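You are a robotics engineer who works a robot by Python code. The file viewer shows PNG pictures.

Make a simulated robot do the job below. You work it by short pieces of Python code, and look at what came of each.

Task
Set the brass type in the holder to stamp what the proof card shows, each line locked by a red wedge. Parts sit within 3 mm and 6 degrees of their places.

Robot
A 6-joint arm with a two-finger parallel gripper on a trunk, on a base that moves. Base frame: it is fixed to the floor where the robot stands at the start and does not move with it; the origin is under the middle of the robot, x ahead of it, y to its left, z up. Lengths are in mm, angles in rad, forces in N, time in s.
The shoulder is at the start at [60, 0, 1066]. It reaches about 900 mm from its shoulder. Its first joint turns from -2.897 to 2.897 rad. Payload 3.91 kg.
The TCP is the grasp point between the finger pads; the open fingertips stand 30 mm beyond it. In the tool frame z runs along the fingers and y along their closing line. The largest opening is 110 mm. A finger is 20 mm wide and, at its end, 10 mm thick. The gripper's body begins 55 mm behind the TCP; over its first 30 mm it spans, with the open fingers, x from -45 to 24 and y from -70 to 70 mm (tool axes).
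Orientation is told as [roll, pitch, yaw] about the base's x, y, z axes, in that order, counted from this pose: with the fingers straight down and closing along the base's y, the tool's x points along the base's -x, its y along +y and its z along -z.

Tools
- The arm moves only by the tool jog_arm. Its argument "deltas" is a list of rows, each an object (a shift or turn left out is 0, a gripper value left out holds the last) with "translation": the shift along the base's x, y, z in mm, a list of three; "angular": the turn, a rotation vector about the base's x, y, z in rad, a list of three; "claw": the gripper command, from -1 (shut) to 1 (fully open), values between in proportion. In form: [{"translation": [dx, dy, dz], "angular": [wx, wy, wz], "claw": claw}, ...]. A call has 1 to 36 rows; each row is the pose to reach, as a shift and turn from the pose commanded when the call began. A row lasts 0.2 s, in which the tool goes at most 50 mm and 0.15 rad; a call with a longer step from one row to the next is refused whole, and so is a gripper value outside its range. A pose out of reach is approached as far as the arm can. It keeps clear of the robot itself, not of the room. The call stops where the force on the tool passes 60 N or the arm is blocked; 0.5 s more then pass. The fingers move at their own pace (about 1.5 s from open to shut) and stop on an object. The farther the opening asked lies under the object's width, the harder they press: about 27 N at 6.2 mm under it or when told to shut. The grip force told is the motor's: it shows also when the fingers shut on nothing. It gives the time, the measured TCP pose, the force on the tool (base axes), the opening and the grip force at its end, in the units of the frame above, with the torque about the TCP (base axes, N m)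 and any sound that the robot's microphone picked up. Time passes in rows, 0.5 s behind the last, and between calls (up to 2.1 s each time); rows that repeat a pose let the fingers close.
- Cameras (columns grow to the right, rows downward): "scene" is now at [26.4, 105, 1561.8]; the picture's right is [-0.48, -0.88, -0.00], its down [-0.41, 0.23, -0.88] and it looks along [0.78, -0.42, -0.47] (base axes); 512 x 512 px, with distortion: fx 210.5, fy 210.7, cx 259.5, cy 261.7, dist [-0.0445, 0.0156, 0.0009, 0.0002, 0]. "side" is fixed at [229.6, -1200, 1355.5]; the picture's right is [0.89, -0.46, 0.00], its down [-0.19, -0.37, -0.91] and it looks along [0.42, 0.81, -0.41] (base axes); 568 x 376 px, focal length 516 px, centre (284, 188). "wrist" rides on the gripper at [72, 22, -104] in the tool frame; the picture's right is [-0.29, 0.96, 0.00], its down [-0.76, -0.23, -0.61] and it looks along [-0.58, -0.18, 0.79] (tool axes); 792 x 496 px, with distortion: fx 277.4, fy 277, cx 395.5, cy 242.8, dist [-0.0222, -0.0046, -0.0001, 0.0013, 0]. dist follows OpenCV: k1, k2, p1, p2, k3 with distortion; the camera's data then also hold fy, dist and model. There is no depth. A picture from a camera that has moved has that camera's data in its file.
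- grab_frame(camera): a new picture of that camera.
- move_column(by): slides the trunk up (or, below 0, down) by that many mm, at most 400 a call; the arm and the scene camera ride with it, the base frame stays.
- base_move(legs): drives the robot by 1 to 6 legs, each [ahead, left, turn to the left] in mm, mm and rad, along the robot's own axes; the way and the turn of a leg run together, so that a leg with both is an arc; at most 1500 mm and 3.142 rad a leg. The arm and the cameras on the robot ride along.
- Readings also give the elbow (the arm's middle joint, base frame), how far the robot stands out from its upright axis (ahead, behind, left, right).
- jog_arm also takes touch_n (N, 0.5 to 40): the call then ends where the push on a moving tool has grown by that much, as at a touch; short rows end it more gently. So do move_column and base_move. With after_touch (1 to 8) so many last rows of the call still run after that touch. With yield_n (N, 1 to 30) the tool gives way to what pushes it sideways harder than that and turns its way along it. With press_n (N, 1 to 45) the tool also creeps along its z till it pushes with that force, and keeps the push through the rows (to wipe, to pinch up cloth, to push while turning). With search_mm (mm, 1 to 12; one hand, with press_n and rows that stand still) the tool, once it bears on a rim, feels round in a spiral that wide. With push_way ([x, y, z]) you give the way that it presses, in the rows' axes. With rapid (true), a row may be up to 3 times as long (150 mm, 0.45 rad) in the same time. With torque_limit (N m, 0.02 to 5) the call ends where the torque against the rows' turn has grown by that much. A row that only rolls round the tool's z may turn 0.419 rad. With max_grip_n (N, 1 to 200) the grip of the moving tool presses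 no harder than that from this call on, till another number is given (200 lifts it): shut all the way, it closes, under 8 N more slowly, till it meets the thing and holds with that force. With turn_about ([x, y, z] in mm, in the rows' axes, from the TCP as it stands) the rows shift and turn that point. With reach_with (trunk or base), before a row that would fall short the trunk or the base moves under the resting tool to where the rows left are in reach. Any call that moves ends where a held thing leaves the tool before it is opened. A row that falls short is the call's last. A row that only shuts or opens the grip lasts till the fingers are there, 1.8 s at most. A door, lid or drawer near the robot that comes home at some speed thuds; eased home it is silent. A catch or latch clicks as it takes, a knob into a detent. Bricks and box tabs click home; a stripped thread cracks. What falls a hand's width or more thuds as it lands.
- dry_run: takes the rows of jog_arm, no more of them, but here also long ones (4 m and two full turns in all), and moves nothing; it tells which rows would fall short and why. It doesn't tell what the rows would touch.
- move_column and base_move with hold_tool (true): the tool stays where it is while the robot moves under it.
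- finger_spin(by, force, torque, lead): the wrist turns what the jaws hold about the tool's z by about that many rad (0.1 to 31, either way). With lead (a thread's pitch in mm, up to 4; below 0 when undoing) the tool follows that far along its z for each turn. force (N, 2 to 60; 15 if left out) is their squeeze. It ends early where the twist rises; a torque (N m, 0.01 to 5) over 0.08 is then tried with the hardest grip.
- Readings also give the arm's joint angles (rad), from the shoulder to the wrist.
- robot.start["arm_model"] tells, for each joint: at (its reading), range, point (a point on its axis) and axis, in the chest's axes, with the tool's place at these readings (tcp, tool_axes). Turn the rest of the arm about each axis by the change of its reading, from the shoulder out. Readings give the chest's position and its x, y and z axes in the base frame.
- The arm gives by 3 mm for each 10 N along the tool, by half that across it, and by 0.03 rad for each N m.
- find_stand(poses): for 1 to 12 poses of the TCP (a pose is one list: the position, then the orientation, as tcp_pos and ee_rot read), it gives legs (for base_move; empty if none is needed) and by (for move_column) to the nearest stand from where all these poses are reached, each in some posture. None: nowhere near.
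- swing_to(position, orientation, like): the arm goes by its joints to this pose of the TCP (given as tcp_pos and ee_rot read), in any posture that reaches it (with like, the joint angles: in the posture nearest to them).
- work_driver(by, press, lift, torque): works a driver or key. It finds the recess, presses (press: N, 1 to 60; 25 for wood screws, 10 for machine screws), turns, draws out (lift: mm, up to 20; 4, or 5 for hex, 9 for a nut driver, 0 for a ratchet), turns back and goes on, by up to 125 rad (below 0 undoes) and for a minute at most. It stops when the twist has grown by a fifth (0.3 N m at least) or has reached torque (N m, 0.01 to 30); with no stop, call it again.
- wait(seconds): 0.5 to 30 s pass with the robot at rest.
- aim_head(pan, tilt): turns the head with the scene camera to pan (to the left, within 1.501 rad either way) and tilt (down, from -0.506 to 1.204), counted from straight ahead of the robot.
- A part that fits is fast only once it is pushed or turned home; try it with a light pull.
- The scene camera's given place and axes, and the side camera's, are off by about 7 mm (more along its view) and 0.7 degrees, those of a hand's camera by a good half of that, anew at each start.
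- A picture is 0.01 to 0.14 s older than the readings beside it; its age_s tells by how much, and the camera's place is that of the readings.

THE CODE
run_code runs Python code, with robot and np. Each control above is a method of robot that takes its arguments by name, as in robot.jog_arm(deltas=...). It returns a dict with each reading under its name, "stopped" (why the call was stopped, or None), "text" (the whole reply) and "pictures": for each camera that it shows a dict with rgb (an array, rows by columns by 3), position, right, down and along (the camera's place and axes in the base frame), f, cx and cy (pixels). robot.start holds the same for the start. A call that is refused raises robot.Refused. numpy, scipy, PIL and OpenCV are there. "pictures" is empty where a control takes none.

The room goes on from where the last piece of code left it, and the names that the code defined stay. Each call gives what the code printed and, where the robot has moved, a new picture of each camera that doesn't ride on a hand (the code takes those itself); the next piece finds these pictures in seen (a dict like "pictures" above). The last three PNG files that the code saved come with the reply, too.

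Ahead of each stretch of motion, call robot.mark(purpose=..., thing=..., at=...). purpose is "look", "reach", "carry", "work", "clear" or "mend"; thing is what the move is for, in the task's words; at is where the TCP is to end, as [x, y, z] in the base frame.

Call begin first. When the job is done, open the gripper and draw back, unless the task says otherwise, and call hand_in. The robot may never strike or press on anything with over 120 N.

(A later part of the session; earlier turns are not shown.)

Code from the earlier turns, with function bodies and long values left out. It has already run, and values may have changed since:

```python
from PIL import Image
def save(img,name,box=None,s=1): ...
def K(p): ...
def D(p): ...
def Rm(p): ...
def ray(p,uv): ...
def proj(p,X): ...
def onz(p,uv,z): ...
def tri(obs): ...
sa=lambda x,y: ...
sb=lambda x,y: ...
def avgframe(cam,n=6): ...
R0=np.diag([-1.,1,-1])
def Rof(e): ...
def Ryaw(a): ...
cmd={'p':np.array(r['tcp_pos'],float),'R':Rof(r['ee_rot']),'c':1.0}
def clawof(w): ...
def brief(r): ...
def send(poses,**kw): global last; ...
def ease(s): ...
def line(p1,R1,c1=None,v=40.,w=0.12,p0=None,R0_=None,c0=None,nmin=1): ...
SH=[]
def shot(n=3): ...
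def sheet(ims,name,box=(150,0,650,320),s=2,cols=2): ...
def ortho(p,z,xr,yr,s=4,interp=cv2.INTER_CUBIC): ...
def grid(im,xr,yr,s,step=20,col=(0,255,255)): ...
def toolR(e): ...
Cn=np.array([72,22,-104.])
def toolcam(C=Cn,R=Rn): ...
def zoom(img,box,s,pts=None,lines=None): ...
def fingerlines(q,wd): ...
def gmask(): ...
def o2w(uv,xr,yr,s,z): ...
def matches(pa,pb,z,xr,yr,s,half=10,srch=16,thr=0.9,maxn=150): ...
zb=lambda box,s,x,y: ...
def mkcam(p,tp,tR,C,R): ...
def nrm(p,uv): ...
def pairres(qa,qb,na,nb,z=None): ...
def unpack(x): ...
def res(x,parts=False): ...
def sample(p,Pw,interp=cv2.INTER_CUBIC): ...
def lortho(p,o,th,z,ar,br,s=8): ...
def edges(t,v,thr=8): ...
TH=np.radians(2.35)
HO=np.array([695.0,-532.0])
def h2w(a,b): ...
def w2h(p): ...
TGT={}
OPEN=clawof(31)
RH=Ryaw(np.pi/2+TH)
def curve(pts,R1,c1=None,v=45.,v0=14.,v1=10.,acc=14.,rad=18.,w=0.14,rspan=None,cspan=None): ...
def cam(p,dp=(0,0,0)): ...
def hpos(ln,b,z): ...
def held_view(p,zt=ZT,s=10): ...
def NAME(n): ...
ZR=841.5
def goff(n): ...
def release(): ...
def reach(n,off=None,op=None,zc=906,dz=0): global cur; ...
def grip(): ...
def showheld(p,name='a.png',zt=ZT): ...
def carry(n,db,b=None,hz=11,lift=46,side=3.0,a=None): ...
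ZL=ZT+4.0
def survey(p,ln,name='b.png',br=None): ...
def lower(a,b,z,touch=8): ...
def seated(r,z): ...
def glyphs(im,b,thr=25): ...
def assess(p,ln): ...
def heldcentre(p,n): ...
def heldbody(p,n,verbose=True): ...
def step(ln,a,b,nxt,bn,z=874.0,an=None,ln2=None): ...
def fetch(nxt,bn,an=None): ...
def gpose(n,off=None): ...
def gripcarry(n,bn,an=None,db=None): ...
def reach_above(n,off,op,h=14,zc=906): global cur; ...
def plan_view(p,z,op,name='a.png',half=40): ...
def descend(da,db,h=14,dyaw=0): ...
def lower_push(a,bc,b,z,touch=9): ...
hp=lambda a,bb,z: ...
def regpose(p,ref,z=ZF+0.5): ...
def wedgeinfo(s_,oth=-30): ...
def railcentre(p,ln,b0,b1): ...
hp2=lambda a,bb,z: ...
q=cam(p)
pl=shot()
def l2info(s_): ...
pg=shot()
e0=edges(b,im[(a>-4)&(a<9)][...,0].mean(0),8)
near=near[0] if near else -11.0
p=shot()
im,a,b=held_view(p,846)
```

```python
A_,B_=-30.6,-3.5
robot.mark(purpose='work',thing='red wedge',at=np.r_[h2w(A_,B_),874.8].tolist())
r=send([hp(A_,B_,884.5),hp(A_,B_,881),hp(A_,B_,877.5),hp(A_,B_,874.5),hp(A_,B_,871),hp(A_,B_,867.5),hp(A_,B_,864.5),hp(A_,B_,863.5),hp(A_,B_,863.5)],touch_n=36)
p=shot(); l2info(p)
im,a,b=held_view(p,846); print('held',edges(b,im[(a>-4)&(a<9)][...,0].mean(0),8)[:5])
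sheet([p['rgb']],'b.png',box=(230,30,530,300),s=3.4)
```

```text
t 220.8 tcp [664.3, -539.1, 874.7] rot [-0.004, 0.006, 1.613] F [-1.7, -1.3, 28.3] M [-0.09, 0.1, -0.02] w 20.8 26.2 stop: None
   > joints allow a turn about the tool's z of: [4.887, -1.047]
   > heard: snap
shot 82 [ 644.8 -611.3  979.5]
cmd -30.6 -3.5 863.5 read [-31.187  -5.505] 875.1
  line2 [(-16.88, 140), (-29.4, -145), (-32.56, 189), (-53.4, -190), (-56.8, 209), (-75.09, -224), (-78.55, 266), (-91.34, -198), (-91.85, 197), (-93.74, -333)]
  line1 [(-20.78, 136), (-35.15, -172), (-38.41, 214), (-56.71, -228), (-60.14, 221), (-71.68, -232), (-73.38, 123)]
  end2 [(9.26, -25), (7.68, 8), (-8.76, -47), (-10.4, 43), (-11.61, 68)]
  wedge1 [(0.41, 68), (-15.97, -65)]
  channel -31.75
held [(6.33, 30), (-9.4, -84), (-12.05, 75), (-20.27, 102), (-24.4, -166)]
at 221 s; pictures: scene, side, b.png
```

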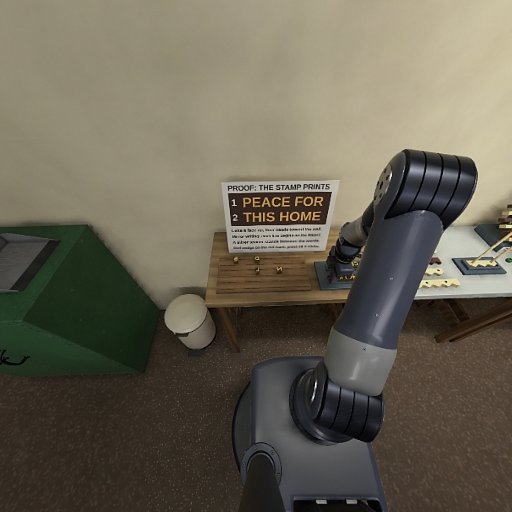

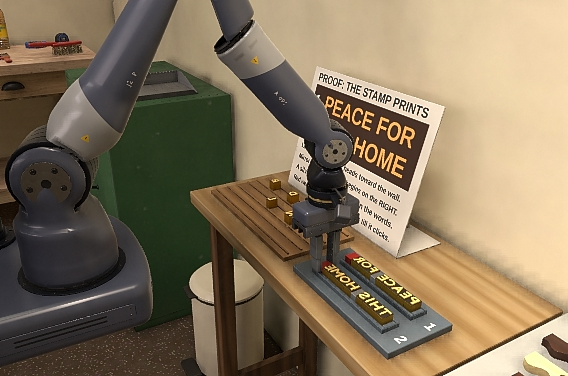

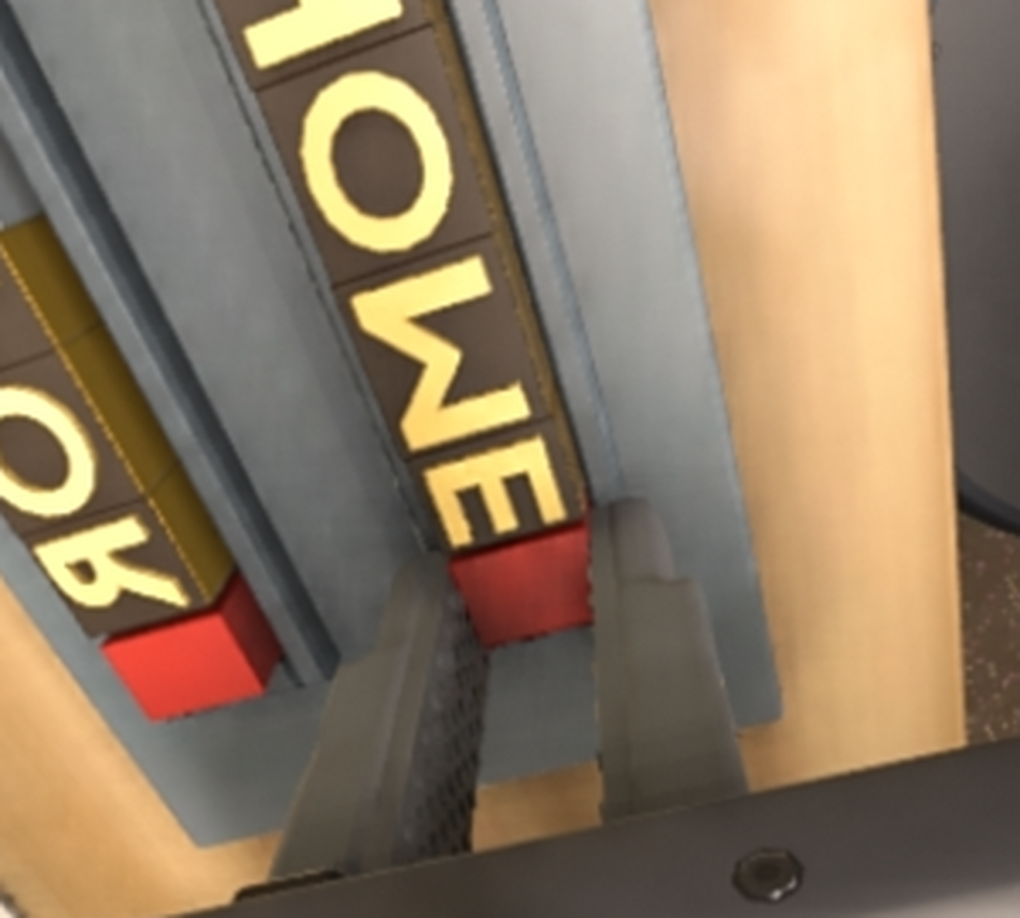

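```python
import re
def meanF(r):
    m=re.search(r'mean force: \[([^\]]*)\]',r['text']); return np.array([float(v) for v in m.group(1).split(',')]) if m else np.array(r['wrist_force'])
A_,B_=-30.8,-3.7
r=send([hp(A_,B_,867),hp(A_,B_,870.5),hp(A_,B_,872.4),hp(A_,B_,872.8),hp(A_,B_,872.8),hp(A_,B_,872.8)])
f=meanF(r)[2]; k=(28.3-f)/(872.8-863.5); z0=872.8+f/k; print('stiffness',k,'zero at',z0)
if 'pop' not in r['text'] and f>-1:
    zp=z0+1.7/k
    r=send([hp(A_,B_,(872.8+zp)/2),hp(A_,B_,zp-0.15),hp(A_,B_,zp),hp(A_,B_,zp),hp(A_,B_,zp)])
p=shot(); l2info(p)
```

```text
t 222.1 tcp [664.3, -539.2, 874.6] rot [-0.002, 0.004, 1.613] F [-0.7, -0.3, 6.4] M [-0.08, -0.07, -0.03] w 20.9 26.8 stop: None
   > mean force: [-0.44, -0.19, 5.16]
   > joints allow a turn about the tool's z of: [4.887, -1.047]
stiffness 2.4881720430107648 zero at 874.8738115816767
t 223.2 tcp [664.3, -539.1, 874.6] rot [-0.002, 0.004, 1.613] F [1.1, -3.2, -1.3] M [-0.09, -0.14, -0.01] w 20.9 26.1 stop: None
   > mean force: [0.58, -3.2, -2.17]
   > joints allow a turn about the tool's z of: [4.887, -1.047]
shot 83 [ 645.  -611.6  979.4]
cmd -30.8 -3.7 875.5570440795159 read [-31.094  -5.659] 875.0
  line2 [(-17.0, 146), (-29.52, -149), (-32.72, 191), (-53.52, -179), (-56.94, 225), (-75.25, -220), (-78.71, 266), (-91.53, -196), (-92.04, 194), (-93.95, -316)]
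  line1 [(-21.02, 140), (-35.26, -170), (-38.53, 187), (-56.9, -232), (-60.32, 226), (-71.83, -233), (-73.54, 130)]
  end2 [(9.05, -29), (7.53, 10), (-8.99, -46), (-10.61, 42), (-11.64, 56)]
  wedge1 [(0.25, 68), (-16.06, -65)]
  channel -30.839999999999996
at 223 s; pictures: scene, side
```

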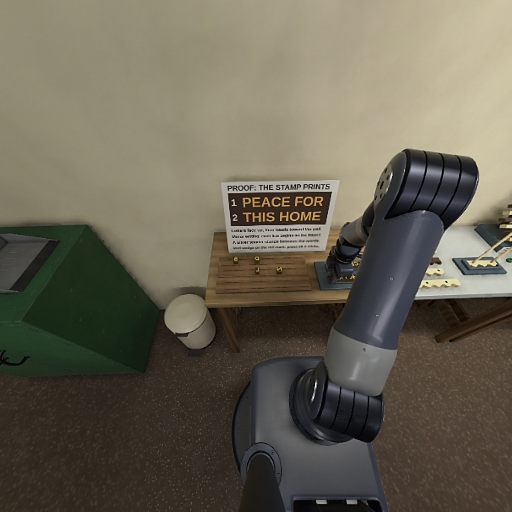

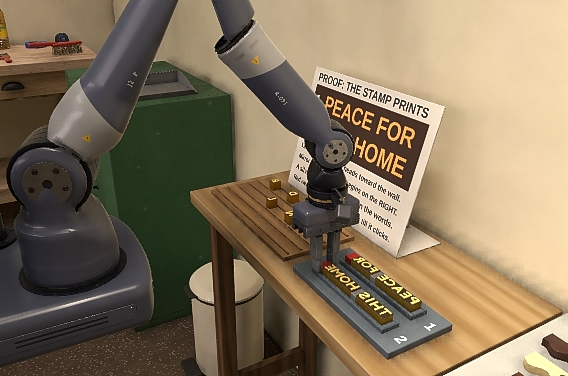

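```python
robot.mark(purpose='clear',thing='red wedge',at=[680,-680,975])
r=send([(np.r_[h2w(A_,B_-0.7),874.7],RH,OPEN)])
rows=curve([np.r_[cmd['p'][:2],935],[680,-680,975]],RH,OPEN,v=40,v0=10,v1=12,rad=30)
rows=[(p_,R_,1.0 if p_[2]>915 else OPEN) for p_,R_,c_ in rows]
r=send(rows)
p=shot(5); rd=(p['tcp']+p['position']-p['cmd']['R']@R0@Cn)/2-p['cmd']['p']; q=cam(p,rd)
top=lortho(q,HO,TH,ZL,(-60,60),(-215,25),6)[0]
Image.fromarray(top).save('a.png'); Image.fromarray(top[:,::-1]).save('b.png')
save(p['rgb'],'c.png',(230,0,560,300),3.5)
```

```text
t 223.8 tcp [664.3, -538.1, 876.9] rot [-0.002, 0.006, 1.614] F [0.2, -0.6, -0.1] M [0.01, -0.04, 0.0] w 30.7 0.1 stop: None
   > joints allow a turn about the tool's z of: [4.887, -1.047]
t 226.3 tcp [679.3, -681.3, 974.0] rot [-0.002, -0.002, 1.615] F [0.7, 0.3, -0.1] M [0.01, 0.03, 0.01] w 110.3 0.0 stop: None
   > joints allow a turn about the tool's z of: [5.061, -0.698]
shot 84 [ 661.3 -754.1 1078.3]
at 226 s; pictures: scene, side, a.png, b.png, c.png
```

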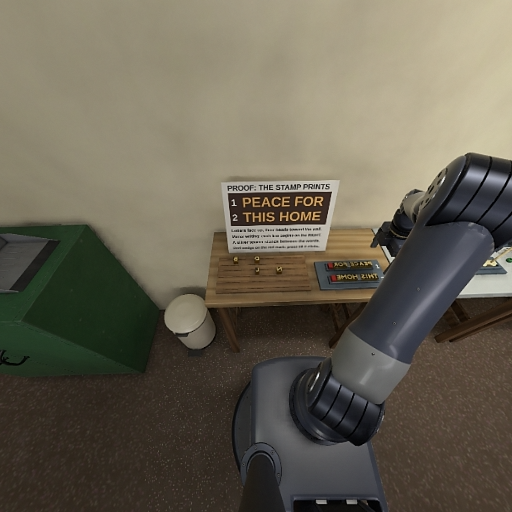

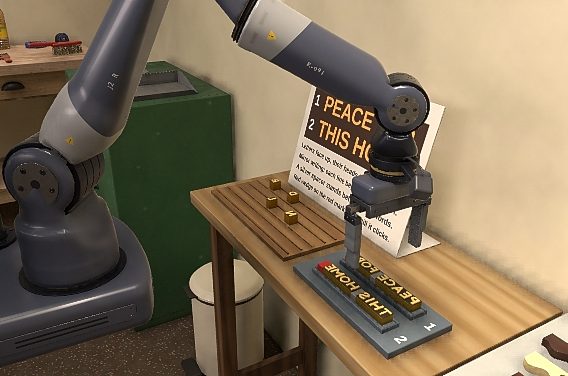

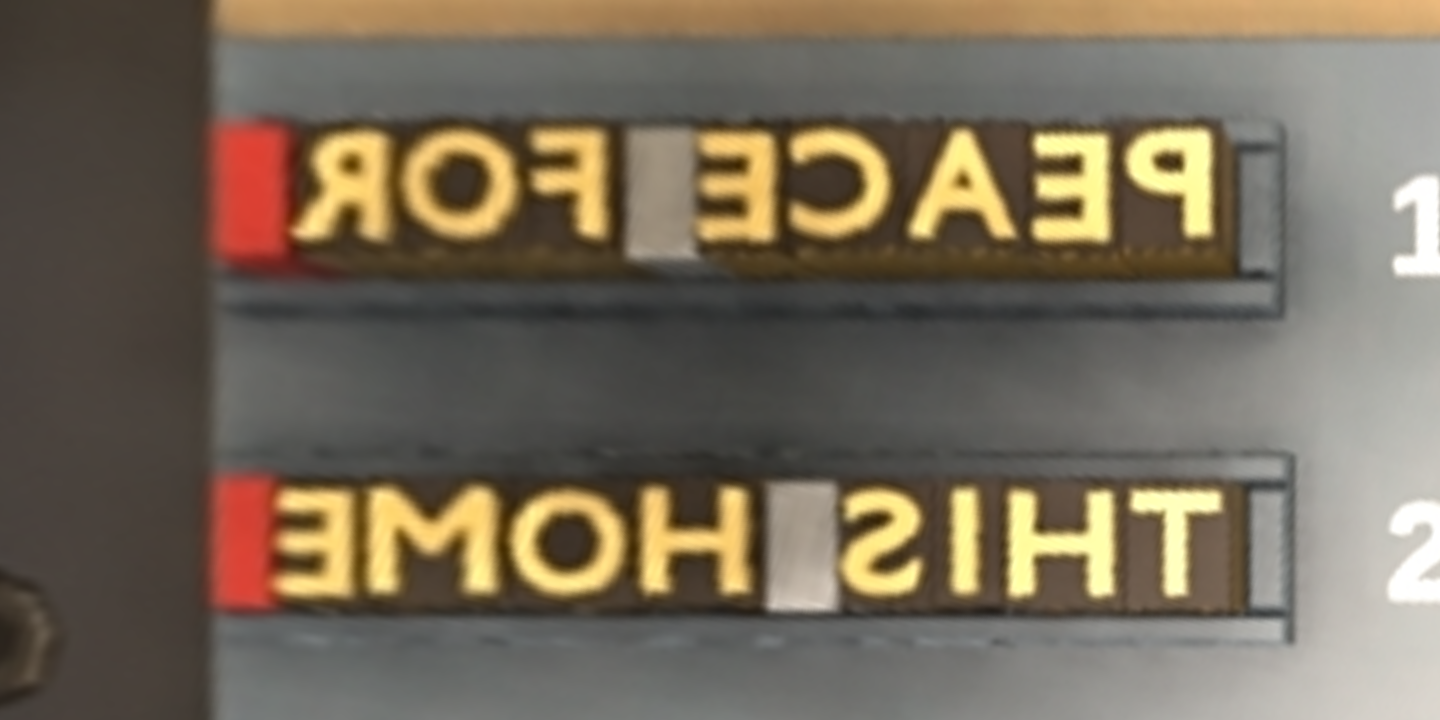

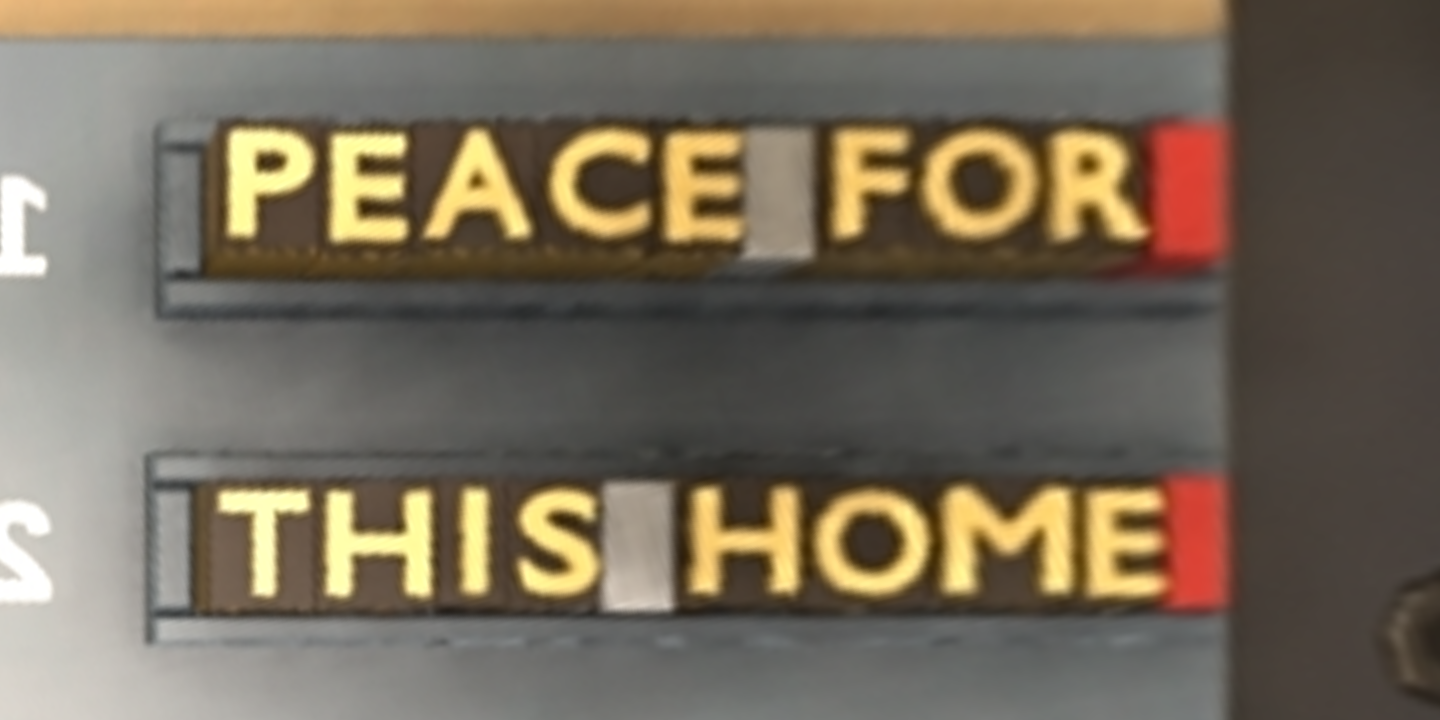

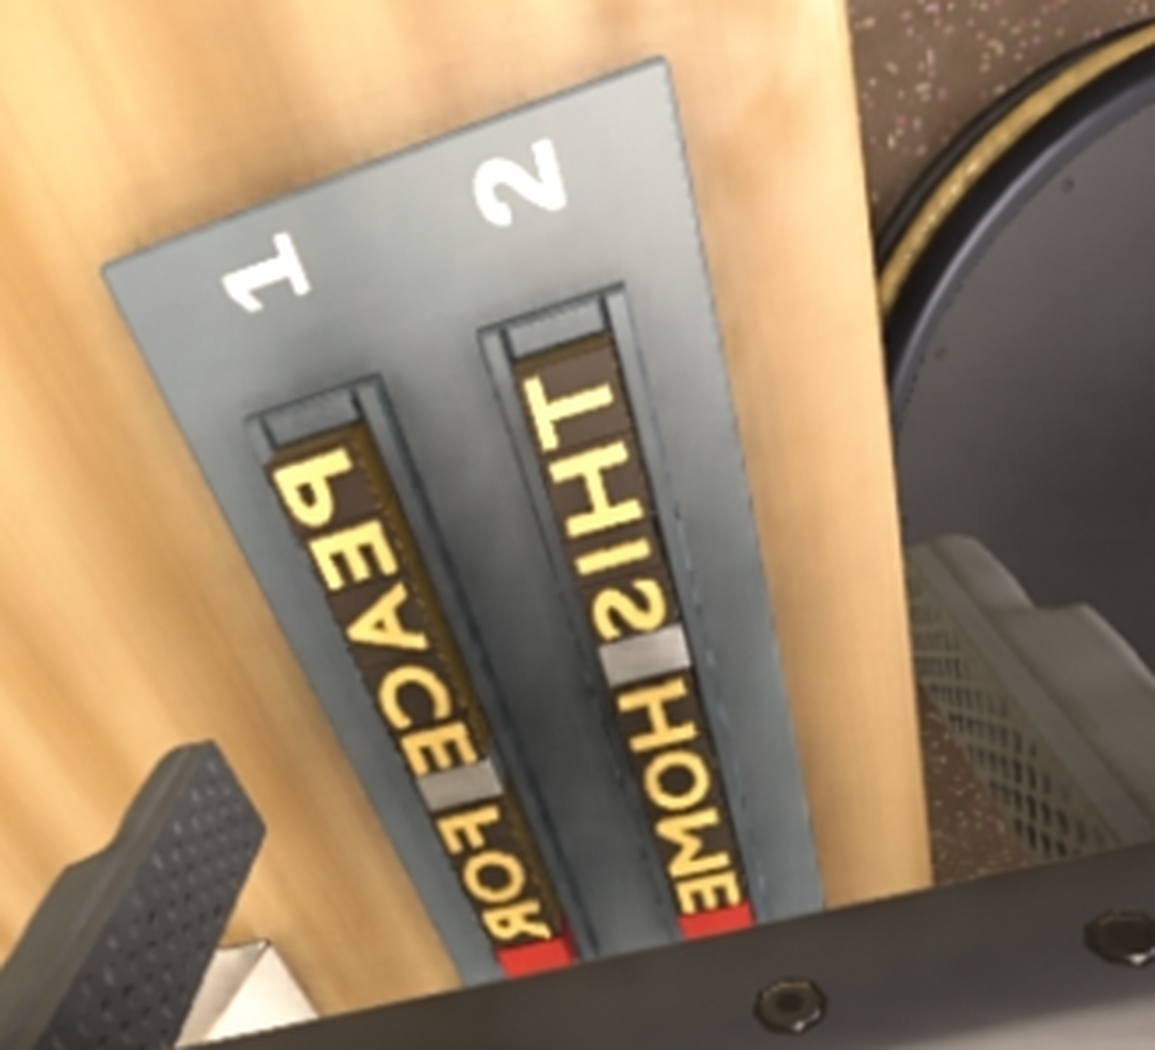

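Request:
hand_in()

```text
Handed in.
```

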